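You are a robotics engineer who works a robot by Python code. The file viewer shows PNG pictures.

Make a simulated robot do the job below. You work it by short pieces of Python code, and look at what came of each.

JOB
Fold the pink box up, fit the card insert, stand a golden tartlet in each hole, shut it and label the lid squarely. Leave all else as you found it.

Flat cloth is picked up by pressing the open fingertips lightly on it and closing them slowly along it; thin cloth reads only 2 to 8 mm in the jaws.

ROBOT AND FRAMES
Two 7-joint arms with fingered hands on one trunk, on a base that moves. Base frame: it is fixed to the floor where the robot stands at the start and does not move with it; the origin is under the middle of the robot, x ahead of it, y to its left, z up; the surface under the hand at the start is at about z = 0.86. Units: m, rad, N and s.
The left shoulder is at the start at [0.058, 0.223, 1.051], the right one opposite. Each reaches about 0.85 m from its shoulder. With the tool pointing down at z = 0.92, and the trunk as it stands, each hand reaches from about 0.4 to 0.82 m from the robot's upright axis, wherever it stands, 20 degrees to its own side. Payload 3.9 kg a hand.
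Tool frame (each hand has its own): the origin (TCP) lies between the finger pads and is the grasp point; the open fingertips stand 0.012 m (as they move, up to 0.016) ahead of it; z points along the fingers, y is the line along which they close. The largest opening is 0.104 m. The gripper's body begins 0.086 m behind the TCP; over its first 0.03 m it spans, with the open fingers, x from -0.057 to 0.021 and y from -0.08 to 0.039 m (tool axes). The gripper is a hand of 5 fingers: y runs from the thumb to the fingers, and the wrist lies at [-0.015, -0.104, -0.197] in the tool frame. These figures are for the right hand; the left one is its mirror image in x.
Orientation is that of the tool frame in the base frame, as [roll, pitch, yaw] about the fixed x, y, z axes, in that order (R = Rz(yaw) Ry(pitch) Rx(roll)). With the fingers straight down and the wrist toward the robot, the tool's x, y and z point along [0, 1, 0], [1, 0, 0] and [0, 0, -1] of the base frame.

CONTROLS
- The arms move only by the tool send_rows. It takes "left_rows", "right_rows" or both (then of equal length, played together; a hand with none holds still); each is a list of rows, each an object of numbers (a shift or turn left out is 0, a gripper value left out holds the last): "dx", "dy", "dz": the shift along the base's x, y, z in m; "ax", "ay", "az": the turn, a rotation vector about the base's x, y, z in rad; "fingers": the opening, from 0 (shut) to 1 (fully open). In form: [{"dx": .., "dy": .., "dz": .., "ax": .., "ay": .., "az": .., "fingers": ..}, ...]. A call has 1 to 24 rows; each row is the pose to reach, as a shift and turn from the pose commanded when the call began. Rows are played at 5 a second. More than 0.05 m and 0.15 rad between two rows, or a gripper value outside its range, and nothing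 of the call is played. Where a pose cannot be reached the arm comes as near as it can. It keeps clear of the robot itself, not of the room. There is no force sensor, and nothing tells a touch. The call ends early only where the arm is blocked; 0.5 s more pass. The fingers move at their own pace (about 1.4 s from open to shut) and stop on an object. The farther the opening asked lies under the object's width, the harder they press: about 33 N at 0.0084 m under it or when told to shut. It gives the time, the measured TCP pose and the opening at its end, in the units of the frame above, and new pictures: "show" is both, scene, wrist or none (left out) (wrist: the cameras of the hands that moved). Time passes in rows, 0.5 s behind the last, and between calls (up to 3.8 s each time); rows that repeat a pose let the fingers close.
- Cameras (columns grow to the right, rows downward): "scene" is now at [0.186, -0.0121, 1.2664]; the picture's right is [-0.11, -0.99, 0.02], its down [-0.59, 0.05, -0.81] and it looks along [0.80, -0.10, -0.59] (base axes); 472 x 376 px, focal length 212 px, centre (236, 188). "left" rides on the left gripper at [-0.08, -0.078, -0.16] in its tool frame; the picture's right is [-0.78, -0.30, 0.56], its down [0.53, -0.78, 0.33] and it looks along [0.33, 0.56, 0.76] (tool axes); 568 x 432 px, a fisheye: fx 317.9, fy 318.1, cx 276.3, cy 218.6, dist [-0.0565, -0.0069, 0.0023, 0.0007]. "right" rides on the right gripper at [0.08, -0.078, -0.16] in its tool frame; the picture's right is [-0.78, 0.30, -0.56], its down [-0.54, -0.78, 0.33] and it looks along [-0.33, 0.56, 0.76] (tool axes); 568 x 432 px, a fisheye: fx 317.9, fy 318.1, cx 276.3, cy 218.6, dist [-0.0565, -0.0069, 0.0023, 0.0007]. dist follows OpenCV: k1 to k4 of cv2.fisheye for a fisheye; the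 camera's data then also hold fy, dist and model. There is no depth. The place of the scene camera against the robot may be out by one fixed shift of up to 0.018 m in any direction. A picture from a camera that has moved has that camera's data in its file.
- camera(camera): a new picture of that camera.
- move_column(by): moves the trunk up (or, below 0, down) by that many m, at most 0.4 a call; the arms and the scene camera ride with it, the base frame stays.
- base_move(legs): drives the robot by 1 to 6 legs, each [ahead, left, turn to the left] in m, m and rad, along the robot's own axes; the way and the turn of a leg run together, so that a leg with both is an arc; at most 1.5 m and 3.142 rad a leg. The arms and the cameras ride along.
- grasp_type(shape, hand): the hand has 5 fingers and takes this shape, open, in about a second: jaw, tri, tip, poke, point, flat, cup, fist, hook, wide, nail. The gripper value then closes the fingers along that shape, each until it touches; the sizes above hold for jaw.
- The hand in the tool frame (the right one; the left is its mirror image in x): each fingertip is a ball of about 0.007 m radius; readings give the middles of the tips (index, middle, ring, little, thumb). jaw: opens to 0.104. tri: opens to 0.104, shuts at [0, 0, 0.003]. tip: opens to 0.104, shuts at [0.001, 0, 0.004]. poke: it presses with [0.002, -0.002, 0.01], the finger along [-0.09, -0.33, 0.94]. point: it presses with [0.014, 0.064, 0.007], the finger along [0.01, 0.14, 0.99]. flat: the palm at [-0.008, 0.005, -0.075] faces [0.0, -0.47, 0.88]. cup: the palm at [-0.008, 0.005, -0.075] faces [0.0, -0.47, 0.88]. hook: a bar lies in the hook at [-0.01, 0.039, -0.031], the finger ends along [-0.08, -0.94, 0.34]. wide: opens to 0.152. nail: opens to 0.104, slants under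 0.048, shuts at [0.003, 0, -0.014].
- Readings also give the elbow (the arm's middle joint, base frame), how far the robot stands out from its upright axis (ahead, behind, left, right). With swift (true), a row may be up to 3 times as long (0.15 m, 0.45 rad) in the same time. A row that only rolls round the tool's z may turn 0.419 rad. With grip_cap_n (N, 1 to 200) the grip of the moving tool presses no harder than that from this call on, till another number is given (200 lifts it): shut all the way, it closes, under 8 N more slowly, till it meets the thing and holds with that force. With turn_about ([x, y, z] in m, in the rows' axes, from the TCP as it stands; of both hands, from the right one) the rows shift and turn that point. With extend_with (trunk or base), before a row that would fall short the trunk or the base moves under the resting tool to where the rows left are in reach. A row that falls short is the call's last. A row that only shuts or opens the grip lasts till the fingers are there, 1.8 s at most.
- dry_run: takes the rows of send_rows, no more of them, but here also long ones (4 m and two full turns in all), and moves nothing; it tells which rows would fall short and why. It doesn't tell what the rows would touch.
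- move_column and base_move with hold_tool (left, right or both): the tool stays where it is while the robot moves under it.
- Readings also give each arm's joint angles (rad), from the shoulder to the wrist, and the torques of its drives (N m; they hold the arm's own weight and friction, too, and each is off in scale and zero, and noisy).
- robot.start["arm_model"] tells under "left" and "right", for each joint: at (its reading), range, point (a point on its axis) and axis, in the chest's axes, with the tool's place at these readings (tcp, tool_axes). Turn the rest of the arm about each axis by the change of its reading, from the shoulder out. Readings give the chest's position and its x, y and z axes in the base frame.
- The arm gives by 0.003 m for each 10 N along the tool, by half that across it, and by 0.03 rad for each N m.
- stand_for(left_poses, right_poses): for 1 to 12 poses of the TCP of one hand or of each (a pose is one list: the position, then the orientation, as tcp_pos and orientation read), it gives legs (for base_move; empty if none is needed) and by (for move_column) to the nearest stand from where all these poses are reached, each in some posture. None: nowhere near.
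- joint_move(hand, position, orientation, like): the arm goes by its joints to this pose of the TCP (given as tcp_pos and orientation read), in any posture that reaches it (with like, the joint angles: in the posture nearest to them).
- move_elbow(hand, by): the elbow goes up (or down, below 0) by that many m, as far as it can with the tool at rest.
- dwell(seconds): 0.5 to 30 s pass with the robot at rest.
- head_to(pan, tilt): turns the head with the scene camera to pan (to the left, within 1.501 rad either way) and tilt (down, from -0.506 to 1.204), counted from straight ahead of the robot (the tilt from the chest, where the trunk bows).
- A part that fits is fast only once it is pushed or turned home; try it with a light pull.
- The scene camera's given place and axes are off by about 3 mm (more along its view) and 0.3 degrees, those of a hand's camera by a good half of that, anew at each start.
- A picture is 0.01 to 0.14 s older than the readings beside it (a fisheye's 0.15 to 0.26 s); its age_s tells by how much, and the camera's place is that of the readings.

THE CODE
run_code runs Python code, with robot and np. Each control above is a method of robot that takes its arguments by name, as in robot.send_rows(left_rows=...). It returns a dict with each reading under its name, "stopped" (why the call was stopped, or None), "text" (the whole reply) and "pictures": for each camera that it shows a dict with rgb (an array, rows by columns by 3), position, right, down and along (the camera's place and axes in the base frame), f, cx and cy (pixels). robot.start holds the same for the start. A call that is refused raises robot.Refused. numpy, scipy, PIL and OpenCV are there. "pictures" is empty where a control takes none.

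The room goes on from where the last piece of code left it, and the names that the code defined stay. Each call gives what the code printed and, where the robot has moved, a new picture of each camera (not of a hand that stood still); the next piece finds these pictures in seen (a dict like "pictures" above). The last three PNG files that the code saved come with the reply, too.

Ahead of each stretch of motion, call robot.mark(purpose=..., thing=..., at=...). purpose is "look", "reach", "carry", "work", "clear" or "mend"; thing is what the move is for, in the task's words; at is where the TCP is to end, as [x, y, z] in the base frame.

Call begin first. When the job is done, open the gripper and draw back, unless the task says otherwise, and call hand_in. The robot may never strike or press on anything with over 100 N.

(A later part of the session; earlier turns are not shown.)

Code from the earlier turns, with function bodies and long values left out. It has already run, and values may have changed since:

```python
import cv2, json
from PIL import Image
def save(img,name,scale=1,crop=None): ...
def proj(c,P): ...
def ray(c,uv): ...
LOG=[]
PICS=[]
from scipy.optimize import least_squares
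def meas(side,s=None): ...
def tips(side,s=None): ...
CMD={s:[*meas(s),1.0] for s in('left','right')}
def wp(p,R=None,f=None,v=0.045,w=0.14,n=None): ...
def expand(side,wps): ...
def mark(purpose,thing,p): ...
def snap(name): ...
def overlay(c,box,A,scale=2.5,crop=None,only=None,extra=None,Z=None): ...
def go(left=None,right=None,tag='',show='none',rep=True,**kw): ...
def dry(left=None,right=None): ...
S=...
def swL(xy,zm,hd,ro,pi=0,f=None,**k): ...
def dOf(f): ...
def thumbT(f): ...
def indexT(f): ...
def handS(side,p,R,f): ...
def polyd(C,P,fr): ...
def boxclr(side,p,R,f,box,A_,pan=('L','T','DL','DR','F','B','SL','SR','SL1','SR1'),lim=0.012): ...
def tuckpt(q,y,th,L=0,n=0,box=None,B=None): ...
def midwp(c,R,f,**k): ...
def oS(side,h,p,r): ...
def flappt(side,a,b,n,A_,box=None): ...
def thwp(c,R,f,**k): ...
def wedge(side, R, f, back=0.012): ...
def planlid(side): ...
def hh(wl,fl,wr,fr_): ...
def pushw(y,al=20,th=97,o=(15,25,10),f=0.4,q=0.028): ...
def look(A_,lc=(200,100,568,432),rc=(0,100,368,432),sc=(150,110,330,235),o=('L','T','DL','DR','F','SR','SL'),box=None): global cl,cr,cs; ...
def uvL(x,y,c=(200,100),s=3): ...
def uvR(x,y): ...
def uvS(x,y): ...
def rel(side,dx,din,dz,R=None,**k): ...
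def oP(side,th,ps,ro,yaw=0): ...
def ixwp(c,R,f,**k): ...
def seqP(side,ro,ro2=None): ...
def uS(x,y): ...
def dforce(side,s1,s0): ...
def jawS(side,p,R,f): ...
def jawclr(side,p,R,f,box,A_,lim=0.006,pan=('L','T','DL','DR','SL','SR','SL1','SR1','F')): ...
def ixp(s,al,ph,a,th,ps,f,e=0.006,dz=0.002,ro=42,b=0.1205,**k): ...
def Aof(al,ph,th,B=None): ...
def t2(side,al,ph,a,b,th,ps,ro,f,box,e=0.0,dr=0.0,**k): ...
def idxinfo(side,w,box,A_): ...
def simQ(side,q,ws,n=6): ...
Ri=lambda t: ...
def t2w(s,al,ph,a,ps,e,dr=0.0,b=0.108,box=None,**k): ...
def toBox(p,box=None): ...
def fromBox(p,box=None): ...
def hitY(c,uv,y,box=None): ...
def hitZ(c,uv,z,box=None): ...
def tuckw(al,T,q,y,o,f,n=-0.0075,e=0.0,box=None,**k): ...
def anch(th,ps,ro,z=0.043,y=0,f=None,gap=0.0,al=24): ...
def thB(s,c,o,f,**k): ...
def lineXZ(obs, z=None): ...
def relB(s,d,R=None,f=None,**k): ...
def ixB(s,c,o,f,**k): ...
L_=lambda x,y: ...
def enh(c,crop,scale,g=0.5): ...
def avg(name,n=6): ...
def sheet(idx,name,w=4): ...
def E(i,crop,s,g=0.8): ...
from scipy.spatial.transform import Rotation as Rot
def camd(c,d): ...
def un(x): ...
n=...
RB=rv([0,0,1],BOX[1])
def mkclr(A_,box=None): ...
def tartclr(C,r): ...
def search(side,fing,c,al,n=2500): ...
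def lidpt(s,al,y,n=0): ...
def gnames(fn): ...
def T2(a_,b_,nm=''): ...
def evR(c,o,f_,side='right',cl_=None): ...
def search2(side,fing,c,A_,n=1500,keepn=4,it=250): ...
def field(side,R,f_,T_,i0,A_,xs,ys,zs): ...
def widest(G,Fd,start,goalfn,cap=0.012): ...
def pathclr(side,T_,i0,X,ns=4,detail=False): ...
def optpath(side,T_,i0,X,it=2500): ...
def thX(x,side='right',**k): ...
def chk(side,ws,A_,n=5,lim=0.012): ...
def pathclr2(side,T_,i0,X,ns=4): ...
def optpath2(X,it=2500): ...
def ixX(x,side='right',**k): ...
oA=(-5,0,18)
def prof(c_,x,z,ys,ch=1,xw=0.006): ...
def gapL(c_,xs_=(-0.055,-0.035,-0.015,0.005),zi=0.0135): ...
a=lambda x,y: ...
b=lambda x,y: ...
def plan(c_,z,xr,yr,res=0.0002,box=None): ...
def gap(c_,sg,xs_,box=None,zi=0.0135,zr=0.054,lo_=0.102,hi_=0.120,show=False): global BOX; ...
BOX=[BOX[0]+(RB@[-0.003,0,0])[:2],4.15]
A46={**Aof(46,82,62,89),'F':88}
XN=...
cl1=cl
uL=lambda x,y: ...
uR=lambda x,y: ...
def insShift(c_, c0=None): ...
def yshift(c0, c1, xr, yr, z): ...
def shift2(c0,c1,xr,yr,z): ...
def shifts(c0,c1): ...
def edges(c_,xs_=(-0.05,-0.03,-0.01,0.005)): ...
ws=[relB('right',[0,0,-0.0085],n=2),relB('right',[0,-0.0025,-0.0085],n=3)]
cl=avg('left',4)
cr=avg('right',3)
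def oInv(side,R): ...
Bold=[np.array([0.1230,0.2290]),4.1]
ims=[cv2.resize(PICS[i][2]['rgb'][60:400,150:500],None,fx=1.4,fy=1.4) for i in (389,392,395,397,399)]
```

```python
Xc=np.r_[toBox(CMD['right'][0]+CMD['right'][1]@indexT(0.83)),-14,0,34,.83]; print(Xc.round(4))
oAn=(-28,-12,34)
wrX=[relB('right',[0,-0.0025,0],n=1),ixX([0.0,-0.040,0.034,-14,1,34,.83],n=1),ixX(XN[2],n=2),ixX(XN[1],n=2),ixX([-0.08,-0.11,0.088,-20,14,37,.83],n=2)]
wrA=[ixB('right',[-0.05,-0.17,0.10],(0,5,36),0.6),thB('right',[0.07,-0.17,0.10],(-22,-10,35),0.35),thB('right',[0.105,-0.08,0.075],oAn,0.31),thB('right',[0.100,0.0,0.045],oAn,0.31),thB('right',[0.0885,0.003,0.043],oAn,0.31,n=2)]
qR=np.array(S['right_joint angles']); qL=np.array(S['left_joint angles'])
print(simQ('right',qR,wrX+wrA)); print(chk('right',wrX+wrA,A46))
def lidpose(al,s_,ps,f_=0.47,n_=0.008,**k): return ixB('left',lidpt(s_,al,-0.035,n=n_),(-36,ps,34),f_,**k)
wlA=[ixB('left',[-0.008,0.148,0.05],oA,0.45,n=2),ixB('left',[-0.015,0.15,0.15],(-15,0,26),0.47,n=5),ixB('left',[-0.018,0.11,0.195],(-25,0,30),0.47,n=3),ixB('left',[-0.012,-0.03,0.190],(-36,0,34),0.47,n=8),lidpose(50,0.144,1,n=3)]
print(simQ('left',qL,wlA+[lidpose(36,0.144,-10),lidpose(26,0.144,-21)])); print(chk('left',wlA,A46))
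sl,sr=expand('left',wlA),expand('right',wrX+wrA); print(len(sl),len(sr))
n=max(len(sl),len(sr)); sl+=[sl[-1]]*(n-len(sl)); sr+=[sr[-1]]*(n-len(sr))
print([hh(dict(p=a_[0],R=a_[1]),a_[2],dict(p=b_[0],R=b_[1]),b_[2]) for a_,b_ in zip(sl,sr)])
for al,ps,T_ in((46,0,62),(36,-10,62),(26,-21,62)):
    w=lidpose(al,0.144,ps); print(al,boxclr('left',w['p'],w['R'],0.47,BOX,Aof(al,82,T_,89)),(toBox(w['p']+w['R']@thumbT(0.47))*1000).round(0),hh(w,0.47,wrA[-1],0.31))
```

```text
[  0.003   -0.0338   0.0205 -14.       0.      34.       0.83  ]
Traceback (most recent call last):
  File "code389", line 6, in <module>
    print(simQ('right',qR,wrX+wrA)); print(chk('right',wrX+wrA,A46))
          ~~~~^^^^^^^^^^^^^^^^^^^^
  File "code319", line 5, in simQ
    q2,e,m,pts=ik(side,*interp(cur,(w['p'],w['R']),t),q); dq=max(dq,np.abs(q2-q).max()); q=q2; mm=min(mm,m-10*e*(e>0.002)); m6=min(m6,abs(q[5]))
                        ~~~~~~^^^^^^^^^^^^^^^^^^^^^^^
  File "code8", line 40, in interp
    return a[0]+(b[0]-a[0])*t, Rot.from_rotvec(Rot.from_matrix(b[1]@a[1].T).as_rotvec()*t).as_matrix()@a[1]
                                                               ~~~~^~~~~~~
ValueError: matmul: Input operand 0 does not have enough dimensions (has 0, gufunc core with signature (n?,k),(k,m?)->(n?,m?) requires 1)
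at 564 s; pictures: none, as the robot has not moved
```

```python
wrX[0]=relB('right',[0,-0.0025,0],CMD['right'][1],0.83,n=1)
print(simQ('right',qR,wrX+wrA)); print(chk('right',wrX+wrA,A46))
def lidpose(al,s_,ps,f_=0.47,n_=0.008,**k): return ixB('left',lidpt(s_,al,-0.035,n=n_),(-36,ps,34),f_,**k)
wlA=[ixB('left',[-0.008,0.148,0.05],oA,0.45,n=2),ixB('left',[-0.015,0.15,0.15],(-15,0,26),0.47,n=5),ixB('left',[-0.018,0.11,0.195],(-25,0,30),0.47,n=3),ixB('left',[-0.012,-0.03,0.190],(-36,0,34),0.47,n=8),lidpose(50,0.144,1,n=3)]
print(simQ('left',qL,wlA+[lidpose(36,0.144,-10),lidpose(26,0.144,-21)])); print(chk('left',wlA,A46))
sl,sr=expand('left',wlA),expand('right',wrX+wrA); print(len(sl),len(sr))
n=max(len(sl),len(sr)); sl+=[sl[-1]]*(n-len(sl)); sr+=[sr[-1]]*(n-len(sr))
print([hh(dict(p=a_[0],R=a_[1]),a_[2],dict(p=b_[0],R=b_[1]),b_[2]) for a_,b_ in zip(sl,sr)])
for al,ps,T_ in((46,0,62),(36,-10,62),(26,-21,62)):
    w=lidpose(al,0.144,ps); print(al,boxclr('left',w['p'],w['R'],0.47,BOX,Aof(al,82,T_,89)),(toBox(w['p']+w['R']@thumbT(0.47))*1000).round(0),hh(w,0.47,wrA[-1],0.31))
```

```text
(array([ 1.0097,  0.277 , -1.0886,  0.8102,  1.7488, -0.7052, -0.3975]), {'m': 0.21, 'q6': 0.57, 'card': 0.43, 'dq': 0.34, 'sw': [-31, -31, -32, -43, -31, -1, -24, -29, -30, -28]})
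{'th-F': (7.3, 0, 0.2), 'curl-F': (2.3, 2, 0.6), 'body-F': (10.2, 0, 0.2), 'curl-SR': (4.2, 1, 0.2), 'curl-SR1': (-1.9, 0, 1.0), 'curl-DR': (9.4, 1, 1.0), 'body-T': (9.4, 1, 1.0), 'curl-T': (2.8, 3, 0.2), 'th-L': (-6.1, 9, 1.0), 'th-B': (-6.3, 9, 1.0)}
(array([ 0.6957,  0.4558, -0.9977,  1.8805,  0.7006, -0.8523,  0.5945]), {'m': 0.51, 'q6': 0.85, 'card': 0.173, 'dq': 0.08, 'sw': [-32, -28, -32, -38, -39, -38, -39]})
{'idx-SL': (2.6, 0, 0.2), 'th-SL': (6.8, 0, 0.2), 'idx-SL1': (5.2, 0, 0.2), 'th-SL1': (8.2, 0, 0.2), 'th-T': (4.6, 4, 1.0), 'idx-L': (9.8, 4, 1.0)}
21 26
[0.108, 0.12, 0.133, 0.149, 0.165, 0.183, 0.202, 0.222, 0.238, 0.246, 0.239, 0.232, 0.225, 0.219, 0.195, 0.177, 0.166, 0.156, 0.163, 0.138, 0.11, 0.081, 0.039, -0.001, -0.005, -0.009]
46 {'idx-L': -0.3, 'idx-T': 4.4, 'th-T': -0.1} [-67.   3. 164.] -0.003
36 {'idx-L': -0.1, 'idx-T': 4.4, 'th-T': 0.0} [-84.   3. 138.] 0.019
26 {'idx-L': 0.0, 'idx-T': 4.4, 'th-T': -0.7} [-96.   3. 107.] 0.046
at 564 s; pictures: none, as the robot has not moved
```

```python
wrA=[ixB('right',[-0.05,-0.17,0.10],(0,5,36),0.6,n=4),thB('right',[0.07,-0.17,0.10],(-22,-10,35),0.35,n=6),thB('right',[0.108,-0.08,0.075],oAn,0.31,n=4),thB('right',[0.104,-0.005,0.046],oAn,0.31,n=4),thB('right',[0.094,0.003,0.043],oAn,0.31,n=2)]
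wlA=[ixB('left',[-0.008,0.148,0.05],oA,0.45,n=2),ixB('left',[-0.015,0.15,0.15],(-15,0,26),0.47,n=4),ixB('left',[-0.018,0.11,0.198],(-25,0,30),0.47,n=3),ixB('left',[-0.012,-0.03,0.194],(-36,0,34),0.47,n=6),lidpose(50,0.144,1,n=2),lidpose(42,0.144,-4,n=2),lidpose(34,0.144,-12,n=2),lidpose(26,0.144,-21,n=2)]
sl,sr=expand('left',wlA),expand('right',wrX+wrA); print(len(sl),len(sr))
n=max(len(sl),len(sr)); sl+=[sl[-1]]*(n-len(sl)); sr+=[sr[-1]]*(n-len(sr))
hs=[hh(dict(p=a_[0],R=a_[1]),a_[2],dict(p=b_[0],R=b_[1]),b_[2]) for a_,b_ in zip(sl,sr)]; print(hs)
print(boxclr('right',wrA[-1]['p'],wrA[-1]['R'],0.31,BOX,Aof(26,82,62,89)))
if min(hs)>0.03 and dry(left=wlA,right=wrX+wrA):
    mark('mend','pink box lid',wlA[-1]['p'])
    go(left=wlA,right=wrX+wrA,tag='reTuckFace')
    for s in('left','right'): print(s,(toBox(tips(s))[[0,4]]*1000).round(1))
    look(Aof(26,84,62,89),lc=(200,80,520,400),rc=(0,100,368,432))
```

```text
23 30
[0.108, 0.12, 0.137, 0.156, 0.177, 0.199, 0.192, 0.213, 0.234, 0.227, 0.214, 0.202, 0.19, 0.178, 0.149, 0.139, 0.133, 0.137, 0.144, 0.158, 0.149, 0.143, 0.137, 0.122, 0.105, 0.09, 0.075, 0.063, 0.057, 0.05]
{'th-L': -2.2, 'th-B': -2.2}
left every row is in reach
right every row is in reach
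reTuckFace rows 30 t 571.4
left tcp [0.051  0.2054 0.982 ] meas-cmd mm [-2.4 -0.9  1.4] rot deg [-0.2 -0.2  0.2] w 0.0481 q [0.682, 0.454, -0.986, 1.906, 0.677, -0.869, 0.607] elbow [-0.18  0.61  1.05]
   tips [[0.075, 0.1868, 0.9881], [0.0518, 0.2345, 1.0196], [0.0594, 0.2521, 1.0193], [0.0644, 0.2643, 1.023], [0.025, 0.2213, 0.9688]]
right tcp [0.2385 0.2458 0.9108] meas-cmd mm [ 0.5 -1.8  0.6] rot deg [ 0.2  0.1 -0.1] w 0.0321 q [1.002, 0.262, -1.038, 0.794, 1.712, -0.728, -0.403] elbow [-0.09 -0.03  1.11]
   tips [[0.2573, 0.2594, 0.9114], [0.245, 0.2136, 0.9469], [0.253, 0.1981, 0.9449], [0.2587, 0.1869, 0.9452], [0.2185, 0.2345, 0.9039]]
left [[-51.  -36.1 126.9]
 [-98.3   2.  107.6]]
right [[136.1  23.2  50.2]
 [ 95.6   1.2  42.7]]
at 571 s; pictures: scene, right, left, s.png, l.png, r.png
```

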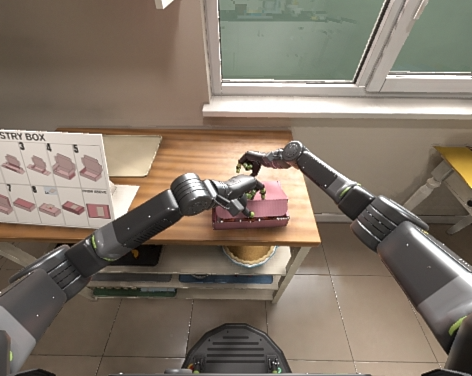

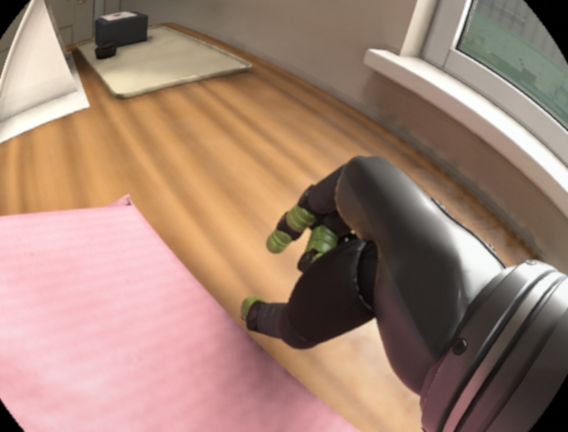

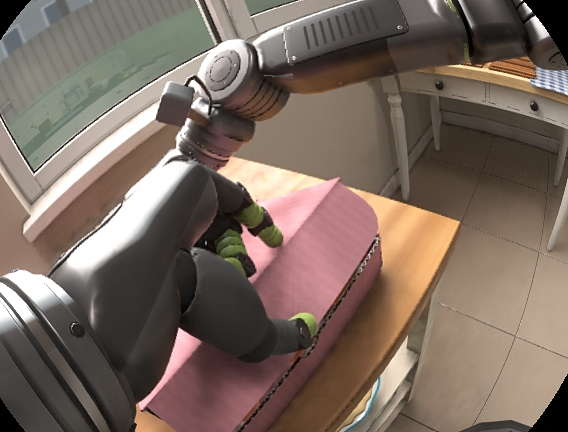

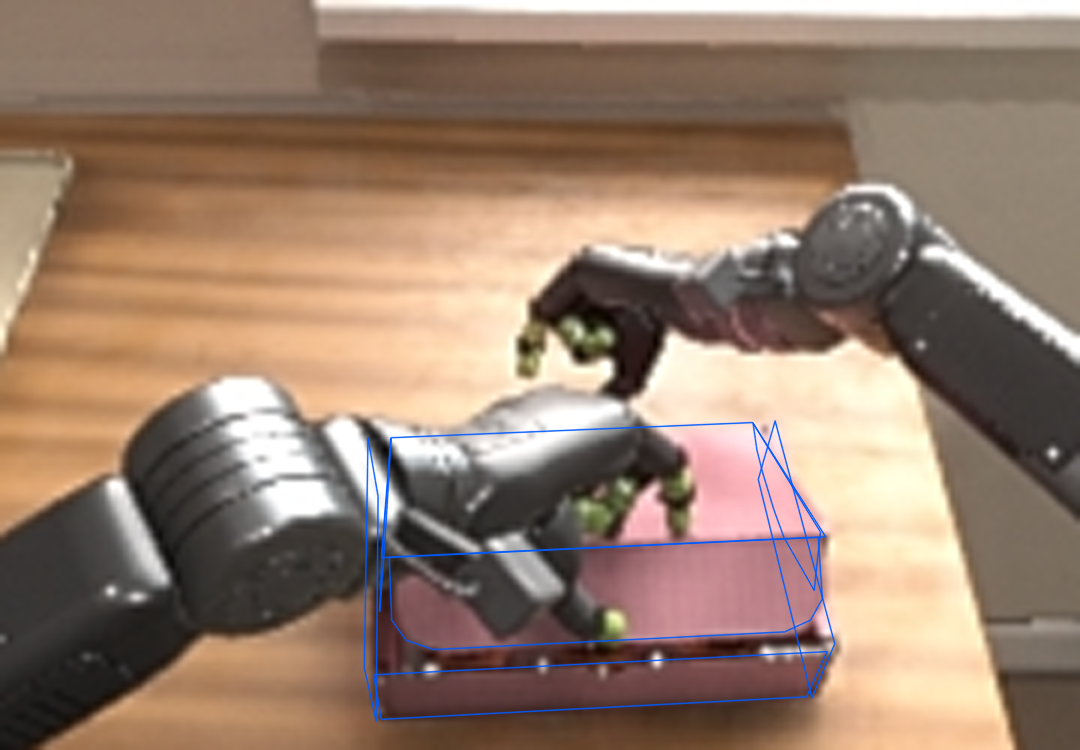

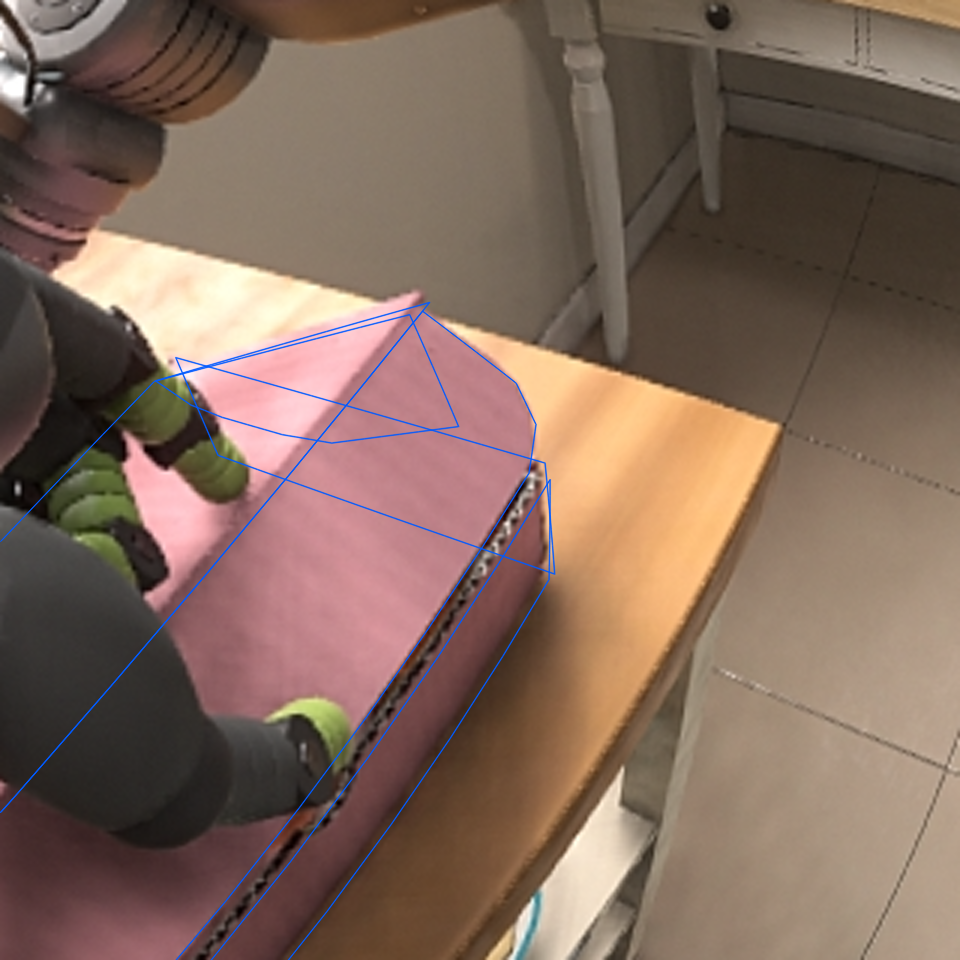

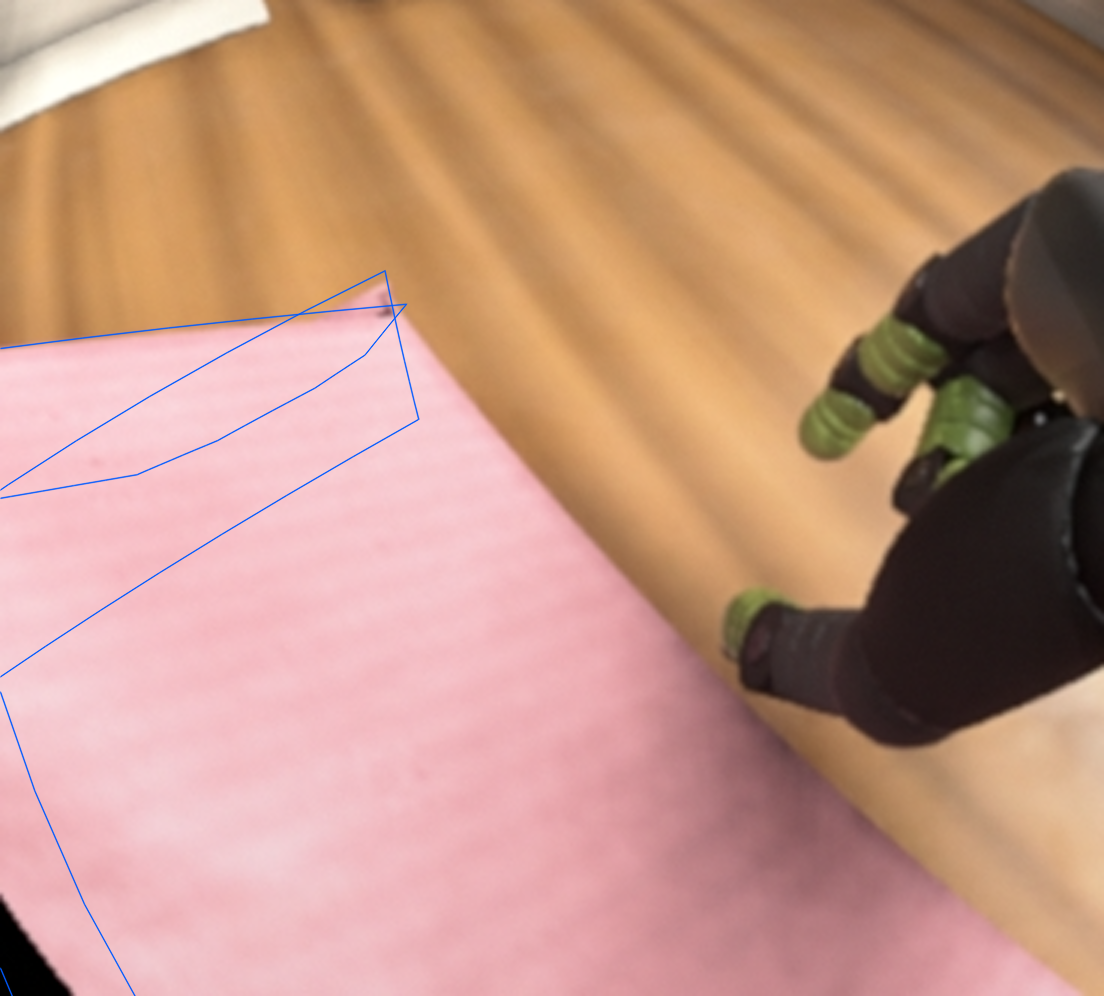

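```python
wl=[thB('left',[-0.079,0,0.091],(-36,-30,34),0.47,n=5),thB('left',[-0.0775,0,0.076],(-36,-30,34),0.47,n=2)]
wr=[thB('right',[0.089,0.003,0.043],oAn,0.31,n=2)]
mark('work','pink box lid tuck',wl[-1]['p'])
go(left=wl,right=wr,tag='reTuckIn')
for s in('left','right'): print(s,(toBox(tips(s))[[0,4]]*1000).round(1))
cl=snap('left'); Image.fromarray(overlay(cl,BOX,Aof(18.5,85,108,90),scale=4,crop=(200,120,440,400),only=('L','T','F','SR1'))).save('l.png')
```

```text
reTuckIn rows 7 t 573.3
left tcp [0.0701 0.2061 0.9532] meas-cmd mm [-2.9 -0.7  1.2] rot deg [-0.3 -0.   0.1] w 0.05 q [0.625, 0.454, -1.025, 1.84, 0.517, -0.693, 0.56] elbow [-0.2   0.61  1.04]
   tips [[0.0941, 0.1875, 0.9631], [0.0651, 0.2349, 0.9907], [0.0727, 0.2525, 0.9918], [0.077, 0.2647, 0.9963], [0.0441, 0.2227, 0.9374]]
right tcp [0.2328 0.2467 0.9129] meas-cmd mm [-0.2 -0.4  2.7] rot deg [0.2 0.1 0. ] w 0.0327 q [1.011, 0.291, -1.094, 0.841, 1.74, -0.702, -0.37] elbow [-0.09 -0.04  1.11]
   tips [[0.2516, 0.2604, 0.9135], [0.2393, 0.2146, 0.949], [0.2474, 0.199, 0.947], [0.2532, 0.1879, 0.9473], [0.2136, 0.2356, 0.9058]]
left [[-31.8 -36.8 101.9]
 [-79.1   1.9  76.2]]
right [[130.5  24.6  52.3]
 [ 90.8   2.6  44.6]]
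at 573 s; pictures: scene, right, left, l.png
```

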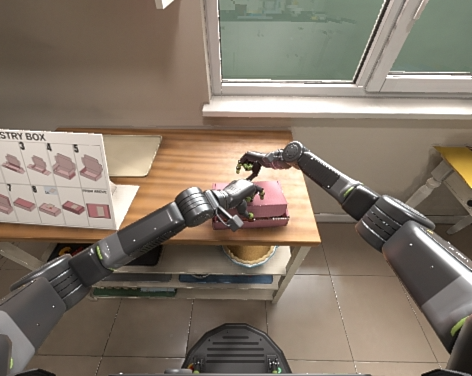

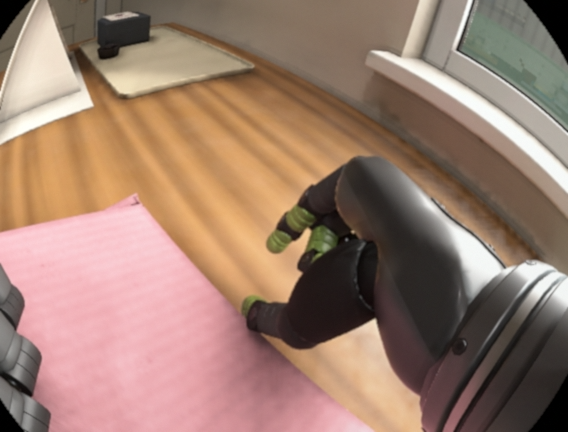

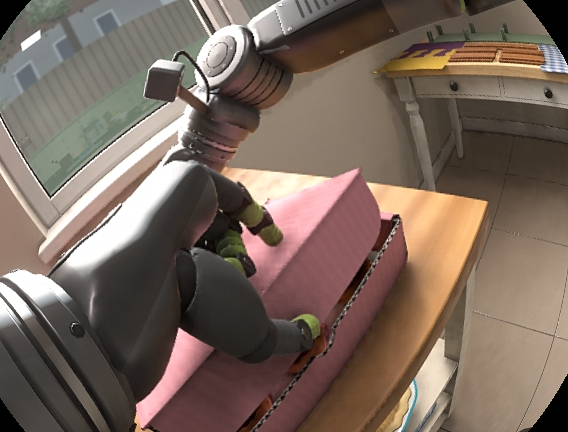

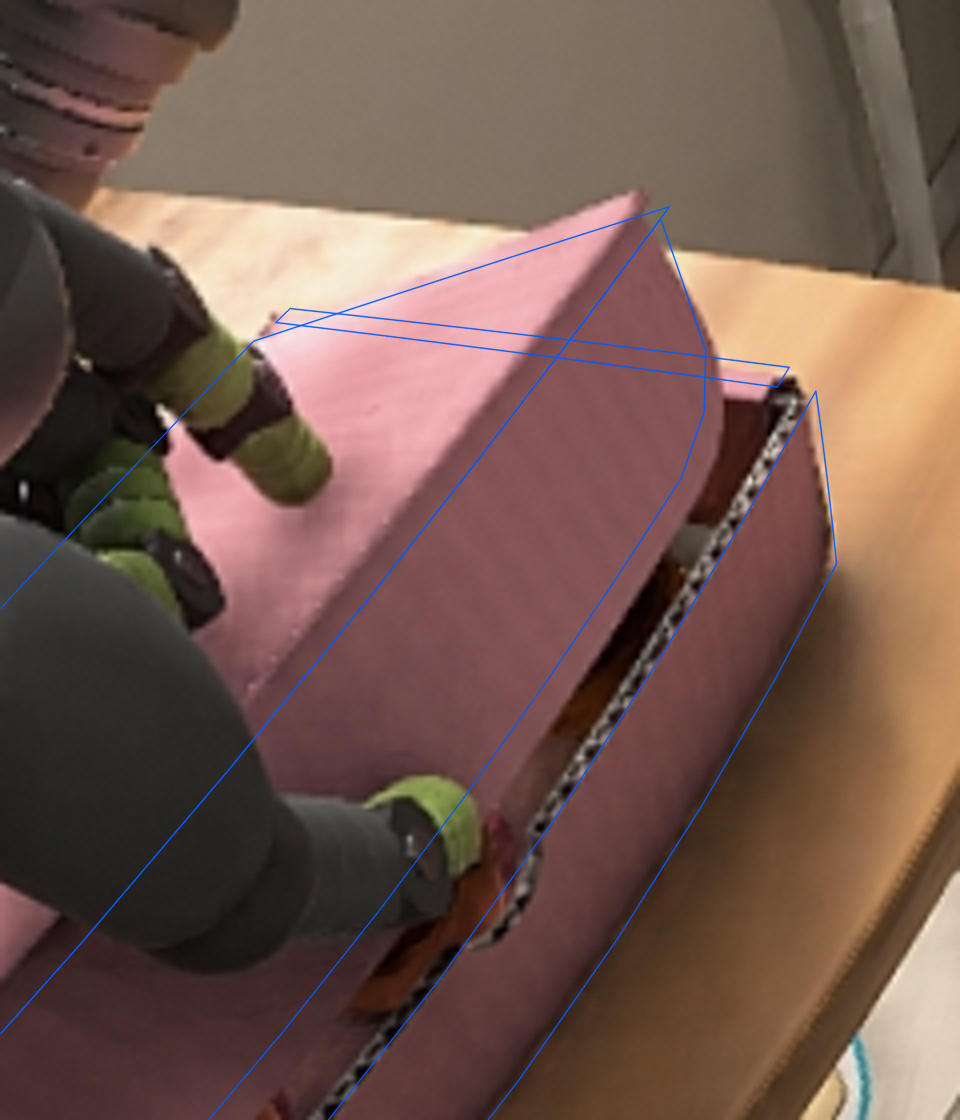

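```python
u4=lambda x,y:uvL(x,y,(200,120),4)
corner=hitY(cl,u4(640,192),-0.1085); print('lid FR corner',corner.round(4))
o=toBox(cl['position'])
for uv in [(665,555),(610,635),(555,725),(385,965)]:
    d=np.ravel(ray(cl,u4(*uv)))[-3:]@RB; h=np.array([corner[0],corner[2]])
    oo=o[[0,2]]-h; dd=d[[0,2]]; A2_=dd@dd; B2_=2*oo@dd; C2_=oo@oo-0.046**2; t=(-B2_+np.sqrt(B2_**2-4*A2_*C2_))/(2*A2_); print('tuck edge',(o+d*t).round(4))
for uv in [(790,405),(650,665),(570,780),(400,1020)]: print('wall',hitZ(cl,u4(*uv),0.053).round(4))
```

```text
lid FR corner [-0.0629 -0.1085  0.1062]
tuck edge [-0.0779 -0.0642  0.0627]
tuck edge [-0.0772 -0.046   0.0624]
tuck edge [-0.0784 -0.0269  0.0628]
tuck edge [-0.0793  0.0202  0.0632]
wall [-0.0784 -0.1133  0.053 ]
wall [-0.0812 -0.0481  0.053 ]
wall [-0.0804 -0.0231  0.053 ]
wall [-0.0809  0.0249  0.053 ]
at 573 s; pictures: none, as the robot has not moved
```

```python
wl=[thB('left',[-0.0730,0,0.075],(-36,-30,34),0.47,n=2),thB('left',[-0.0740,0,0.066],(-36,-30,34),0.47,n=2),thB('left',[-0.078,0,0.060],(-36,-30,34),0.47,n=2)]
mark('work','pink box lid tuck',wl[-1]['p'])
go(left=wl,tag='reLower')
print((toBox(tips('left'))[[0,4]]*1000).round(1))
cl=snap('left'); Image.fromarray(enh(cl,(200,120,440,400),4,0.8)).save('l.png')
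```

```text
reLower rows 6 t 575.2
left tcp [0.0709 0.2044 0.9393] meas-cmd mm [-1.6 -2.3  3.3] rot deg [-0.4 -0.3  0.3] w 0.0489 q [0.6, 0.447, -1.028, 1.808, 0.494, -0.653, 0.55] elbow [-0.2   0.61  1.03]
   tips [[0.0924, 0.1862, 0.9487], [0.0642, 0.2364, 0.9844], [0.0731, 0.2532, 0.9862], [0.0791, 0.2651, 0.9876], [0.0454, 0.2193, 0.9236]]
[[-33.7 -37.9  87.5]
 [-78.1  -1.5  62.4]]
at 575 s; pictures: scene, left, l.png
```

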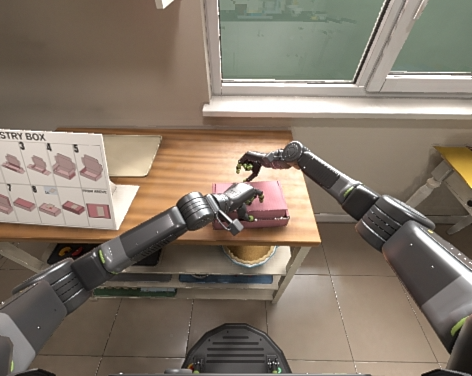

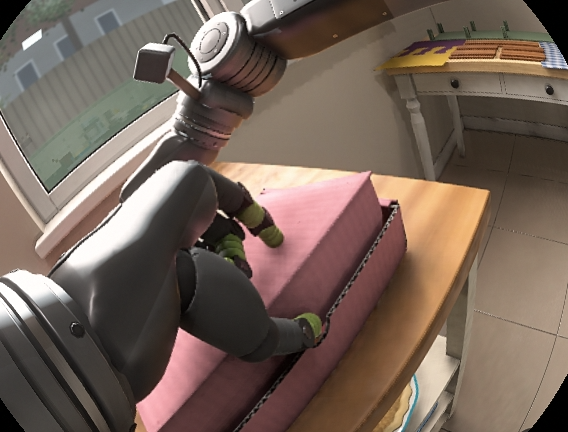

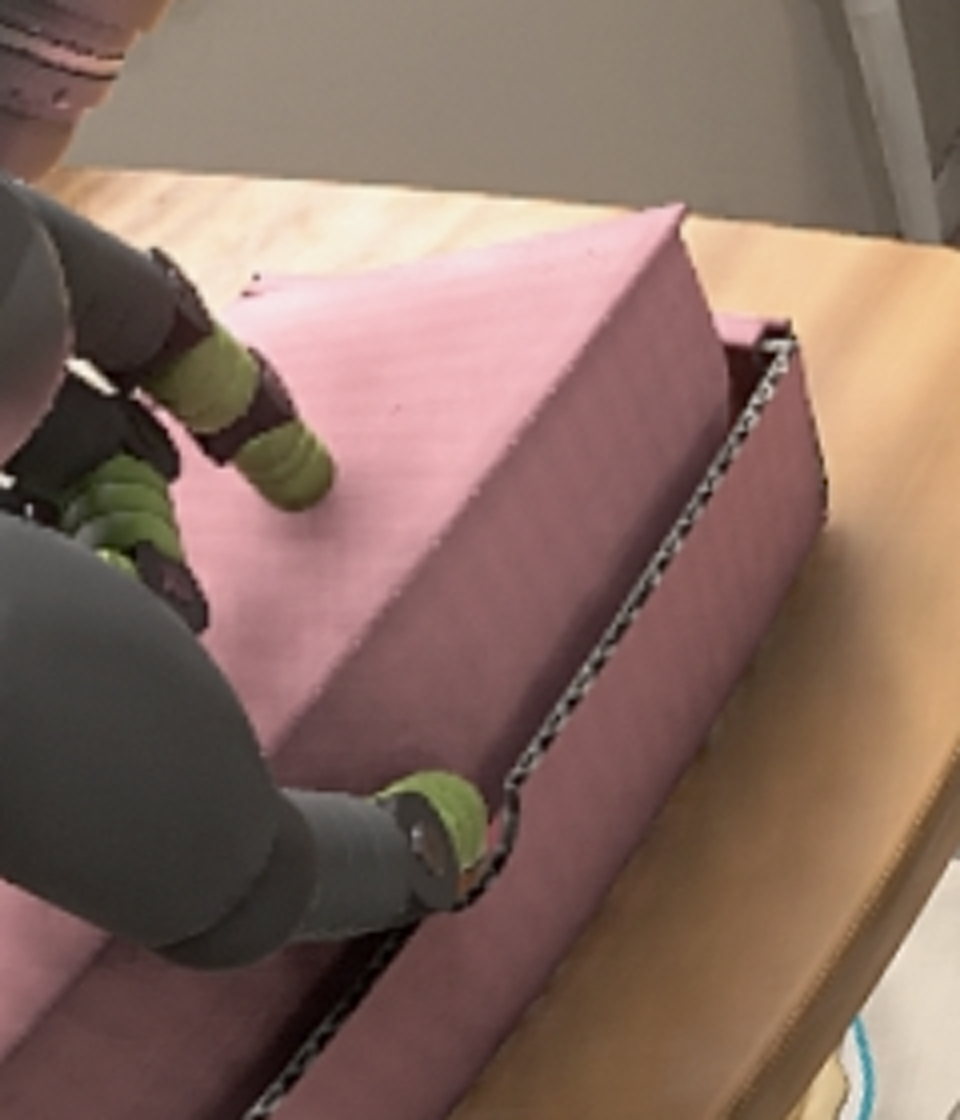

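```python
wl=[thB('left',[-0.082,0,0.063],(-34,-17,33),0.47,n=2),ixB('left',[-0.039,-0.038,0.074],(-29,-6,32),0.47,n=2),ixB('left',[-0.040,-0.038,0.068],(-25,-2,30),0.47,n=2),ixB('left',[-0.040,-0.038,0.0585],(-25,-2,30),0.47,n=4)]
wr=[thB('right',[0.089,0.003,0.043],oAn,0.31,n=3),thB('right',[0.099,0.0,0.046],oAn,0.31,n=2)]
mark('work','pink box lid',wl[-1]['p'])
go(left=wl,right=wr,tag='rePress')
print((toBox(tips('left'))[[0,4]]*1000).round(1),dforce('left',LOG[-1][1],LOG[-2][1]))
cs=snap('scene');cl=snap('left'); cr=snap('right')
save(cs,'s.png',6,(150,110,330,235)); save(cl,'l.png',2)
```

```text
rePress rows 10 t 578.5
left tcp [0.0582 0.1966 0.9356] meas-cmd mm [ 0.4 -1.9 13.4] rot deg [-1.2 -1.8  0.3] w 0.0466 q [0.653, 0.361, -0.979, 1.759, 0.651, -0.962, 0.831] elbow [-0.18  0.58  1.03]
   tips [[0.0855, 0.1839, 0.9342], [0.0632, 0.2284, 0.9724], [0.0663, 0.246, 0.9716], [0.0707, 0.2596, 0.9706], [0.0278, 0.2061, 0.9312]]
right tcp [0.2434 0.2428 0.9139] meas-cmd mm [ 0.2 -2.1  0.7] rot deg [ 0.2  0.1 -0.1] w 0.033 q [1.028, 0.253, -1.063, 0.747, 1.768, -0.733, -0.443] elbow [-0.09 -0.03  1.12]
   tips [[0.2621, 0.2565, 0.9145], [0.2499, 0.2106, 0.95], [0.2579, 0.1951, 0.948], [0.2637, 0.184, 0.9483], [0.2229, 0.2325, 0.9066]]
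[[-40.7 -39.7  73. ]
 [-96.6 -13.4  70. ]] [ -2.3  -4.1 -17. ]
at 579 s; pictures: scene, right, left, s.png, l.png
```

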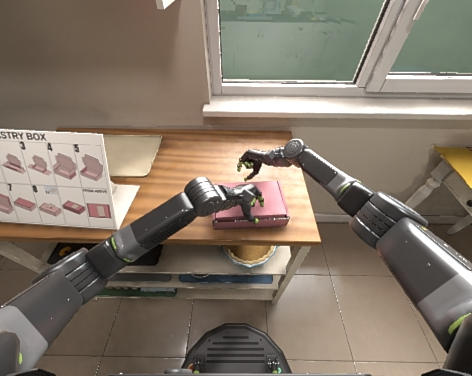

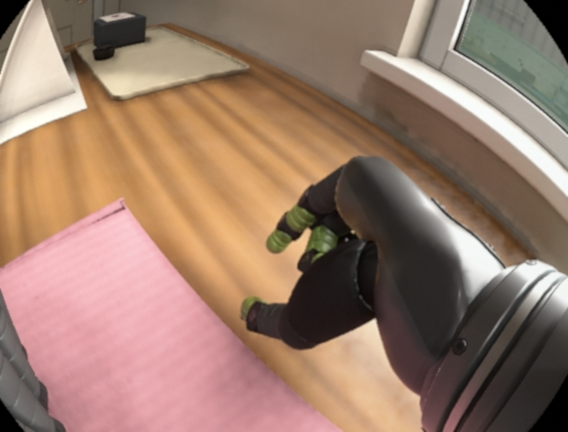

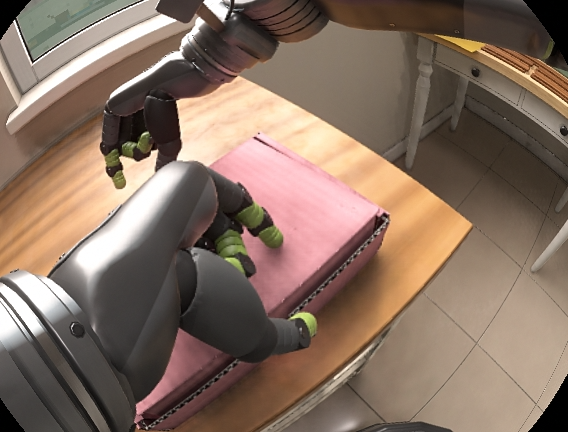

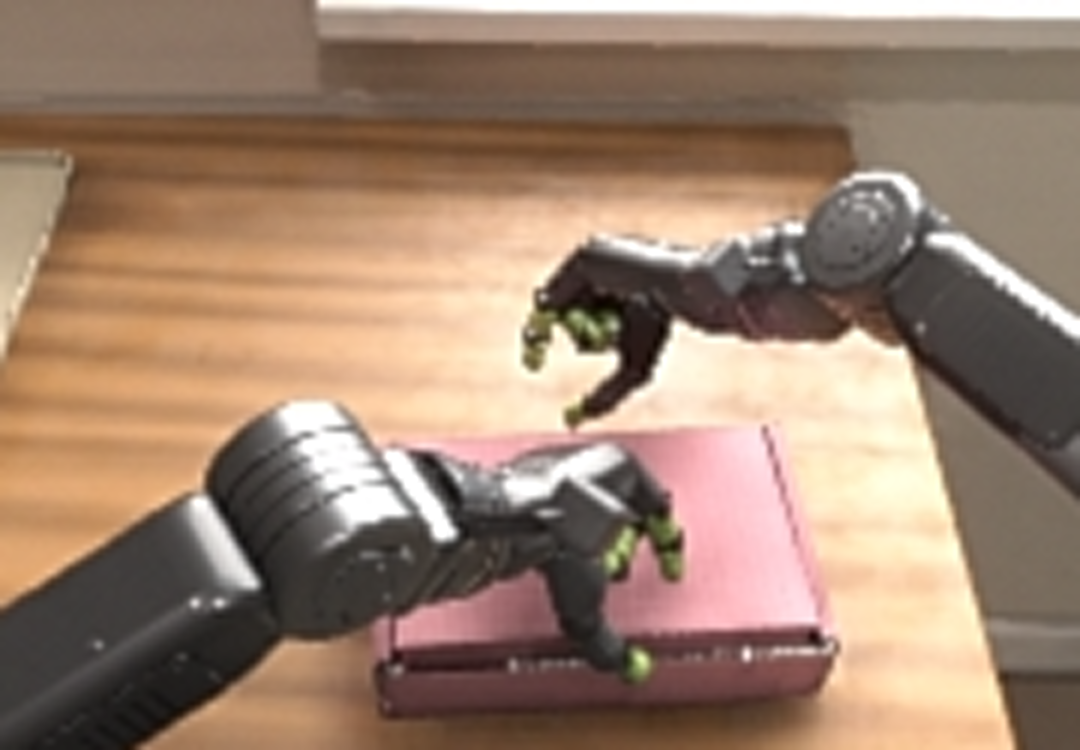

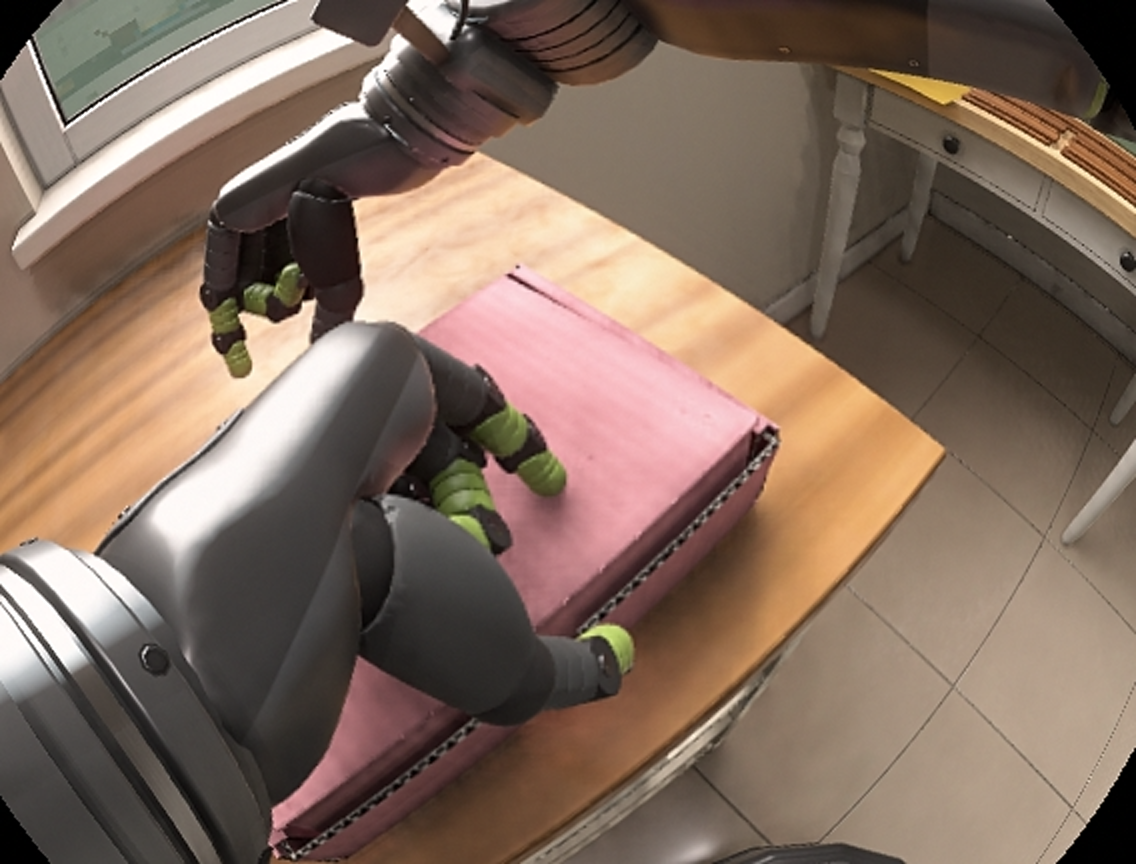

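```python
BOX=[np.array([0.1250,0.2263]),4.15]
def camAt(side,w): sx=-1 if side=='left' else 1; return toBox(w['p']+w['R']@np.array([0.0778*sx,-0.0815,-0.1584]))
def poseForCam(side,cB,o,f_):
    R=oP(side,*o,BOX[1]); sx=-1 if side=='left' else 1; return wp(fromBox(cB)-R@np.array([0.0778*sx,-0.0815,-0.1584]),R,f_)
print(camAt('left',dict(p=meas('left')[0],R=meas('left')[1])).round(3),toBox(cl['position']).round(3))
A5={**Aof(4.6,87,87,90),'F':86}
qL=np.array(S['left_joint angles'])
for o in [(-10,8,8),(-15,8,5),(-5,10,8),(-20,5,5)]:
    w=poseForCam('left',[-0.172,-0.1085,0.226],o,0.47); print(o,(toBox(w['p']+w['R']@indexT(0.47))*1000).round(0),boxclr('left',w['p'],w['R'],0.47,BOX,A5),simQ('left',qL,[w]),hh(w,0.47,dict(p=CMD['right'][0],R=CMD['right'][1]),0.31))
```

```text
[-0.149  0.024  0.245] [-0.144  0.021  0.246]
(-10, 8, 8) [-77. -74.  39.] {'idx-L': -8.1, 'curl-L': -6.0, 'idx-T': -5.4, 'curl-T': -5.8, 'idx-F': -3.9, 'curl-F': 8.2} (array([ 0.7296,  0.0369, -1.1388,  1.6328,  0.3051, -1.5235,  1.1518]), {'m': 0.44, 'q6': 1.06, 'card': 0.219, 'dq': 0.1, 'sw': [-49]}) 0.085
(-15, 8, 5) [-72. -76.  42.] {'idx-L': -6.3, 'curl-L': -2.6, 'idx-T': -0.6, 'curl-T': 0.2, 'idx-F': 1.5} (array([ 0.7743,  0.0413, -1.1596,  1.6065,  0.3593, -1.5004,  1.0663]), {'m': 0.44, 'q6': 1.06, 'card': 0.217, 'dq': 0.1, 'sw': [-46]}) 0.077
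(-5, 10, 8) [-87. -64.  37.] {'idx-L': -8.1, 'curl-L': -1.8, 'idx-T': -8.6, 'curl-T': -1.8, 'idx-F': -6.0, 'curl-F': 4.1} (array([ 0.7087,  0.0303, -1.1307,  1.6563,  0.2854, -1.6017,  1.2249]), {'m': 0.41, 'q6': 1.08, 'card': 0.219, 'dq': 0.12, 'sw': [-50]}) 0.092
(-20, 5, 5) [-60. -87.  47.] {'idx-L': -6.0, 'curl-L': 3.6, 'idx-T': 10.4, 'curl-T': 7.8, 'idx-DR': 9.1} (array([ 0.7968,  0.0427, -1.1703,  1.5812,  0.3656, -1.4221,  0.9888]), {'m': 0.44, 'q6': 1.05, 'card': 0.216, 'dq': 0.09, 'sw': [-45]}) 0.063
at 579 s; pictures: none, as the robot has not moved
```

```python
o=(-12,8,7)
w=poseForCam('left',[-0.197,-0.1085,0.238],o,0.47); print((toBox(w['p']+w['R']@indexT(0.47))*1000).round(0),boxclr('left',w['p'],w['R'],0.47,BOX,A5))
wl=[ixB('left',[-0.042,-0.040,0.088],(-24,-1,28),0.47,n=2),ixB('left',[-0.098,-0.07,0.080],(-15,6,12),0.47,n=3),dict(w,n=2)]
print(chk('left',wl[1:],A5),simQ('left',qL,wl))
if dry(left=wl):
    mark('look','pink box flap',w['p'])
    go(left=wl,tag='lookR')
    cl=avg('left',8); clR=cl; print(toBox(cl['position']).round(4))
    uv=np.ravel(proj(cl,fromBox([-0.065,-0.109,0.04]))); print(uv); u,v=int(uv[0]),int(uv[1])
    Image.fromarray(enh(cl,(u-40,v-45,u+40,v+35),13,0.5)).save('l.png')
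```

```text
[-100.  -76.   52.] {'idx-L': 4.5, 'idx-T': 4.5, 'idx-F': 2.8}
{'idx-L': (-6.6, 0, 0.4), 'curl-L': (11.1, 0, 0.2), 'idx-T': (-3.2, 0, 0.6), 'idx-F': (2.8, 1, 1.0)} (array([ 0.7532,  0.0516, -1.1866,  1.7172,  0.3331, -1.5797,  1.1856]), {'m': 0.43, 'q6': 0.98, 'card': 0.213, 'dq': 0.08, 'sw': [-43, -46, -46]})
left every row is in reach
lookR rows 7 t 580.5
left tcp [-0.0023  0.144   0.9217] meas-cmd mm [-3.3 -4.3  0.3] rot deg [ 0.1 -0.2  0.1] w 0.049 q [0.75, 0.045, -1.197, 1.74, 0.319, -1.599, 1.203] elbow [-0.15  0.48  1.04]
   tips [[0.0278, 0.1394, 0.9133], [0.0021, 0.1596, 0.9678], [0.0019, 0.1764, 0.974], [0.0037, 0.1884, 0.9777], [-0.0342, 0.1476, 0.9233]]
[-0.1962 -0.1139  0.2382]
[283.8928 179.3466]
at 581 s; pictures: scene, left, l.png
```

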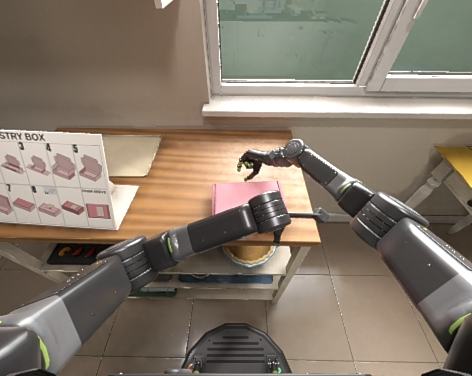

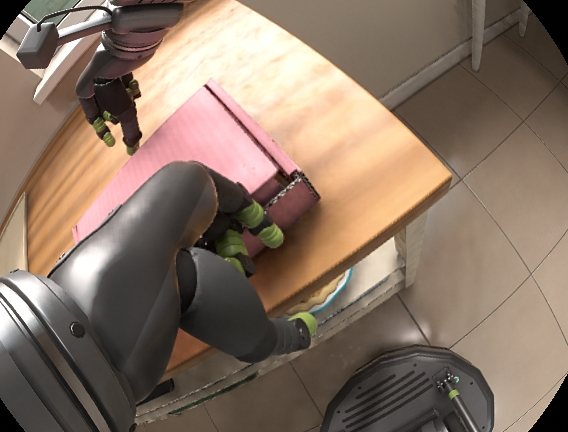

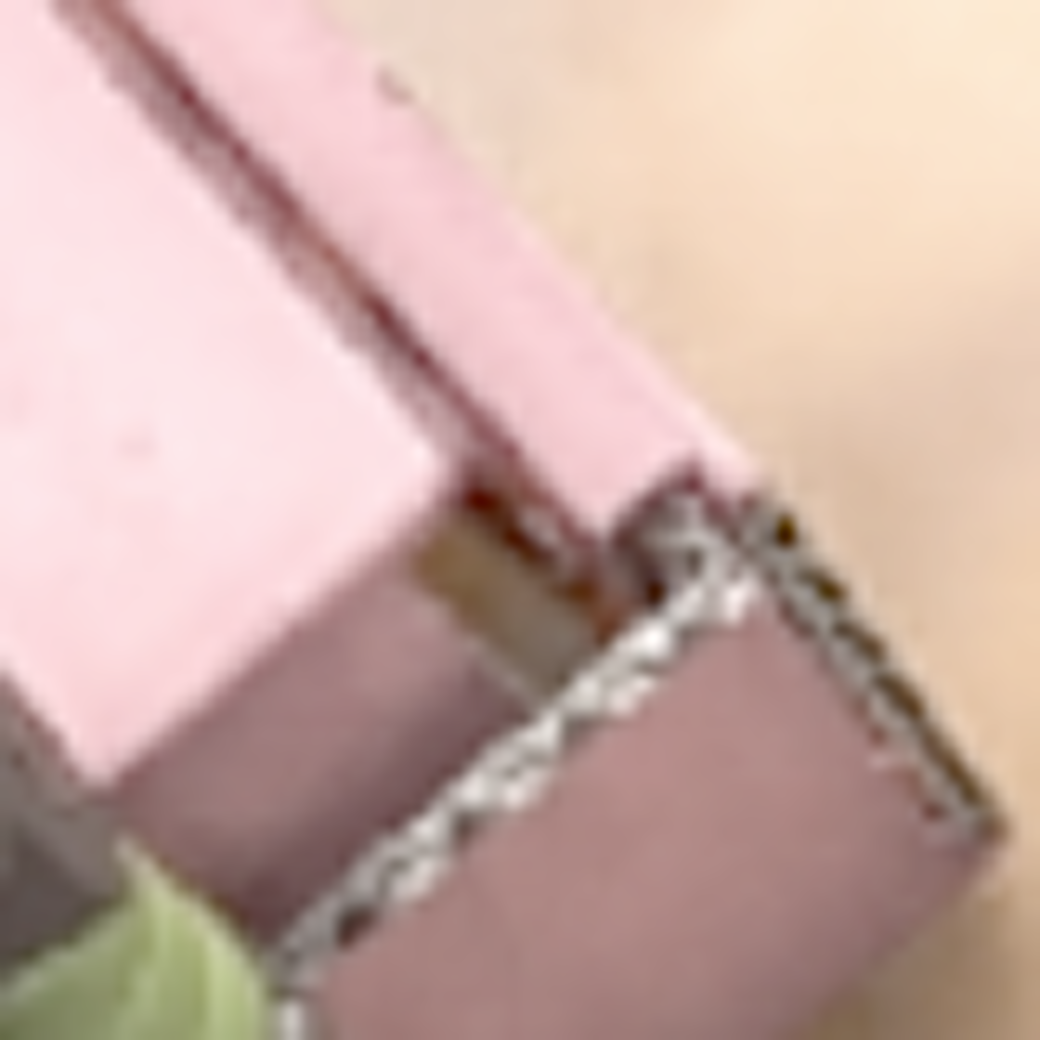

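```python
def plan2(c_,z,xr,yr,res=0.0001,g=0.5,box=None,grid=True):
    xs=np.arange(xr[1],xr[0],-res); ys=np.arange(yr[1],yr[0],-res); X,Y=np.meshgrid(xs,ys,indexing='ij')
    uv=np.array(proj(c_,fromBox(np.c_[X.ravel(),Y.ravel(),np.full(X.size,z)],box))).astype(np.float32)
    im=cv2.remap(c_['rgb'],uv[:,0].reshape(X.shape),uv[:,1].reshape(X.shape),cv2.INTER_LANCZOS4)
    im=(np.clip((im/255.)**g*1.3,0,1)*255).astype(np.uint8).copy()
    if grid:
        for y in np.arange(np.ceil(yr[0]*1000),yr[1]*1000):
            j=int((yr[1]-y/1000)/res); L_=14 if y%5==0 else 6
            cv2.line(im,(j,0),(j,L_),(0,0,255),1); cv2.line(im,(j,im.shape[0]-L_),(j,im.shape[0]),(0,0,255),1)
            if y%5==0: cv2.putText(im,str(int(y)),(j-18,30),0,0.45,(0,0,255),1)
        for x in np.arange(np.ceil(xr[0]*100),xr[1]*100):
            i=int((xr[1]-x/100)/res); cv2.putText(im,str(int(x*10)),(0,i+4),0,0.45,(0,0,255),1)
    return im
Image.fromarray(plan2(clR,0.0147,(-0.062,0.0),(-0.128,-0.09),0.00006)).save('l.png')
Image.fromarray(plan2(clR,0.0147,(-0.06,0.13),(-0.128,-0.09),0.00017)).save('s.png')
```

```text
at 581 s; pictures: l.png, s.png
```

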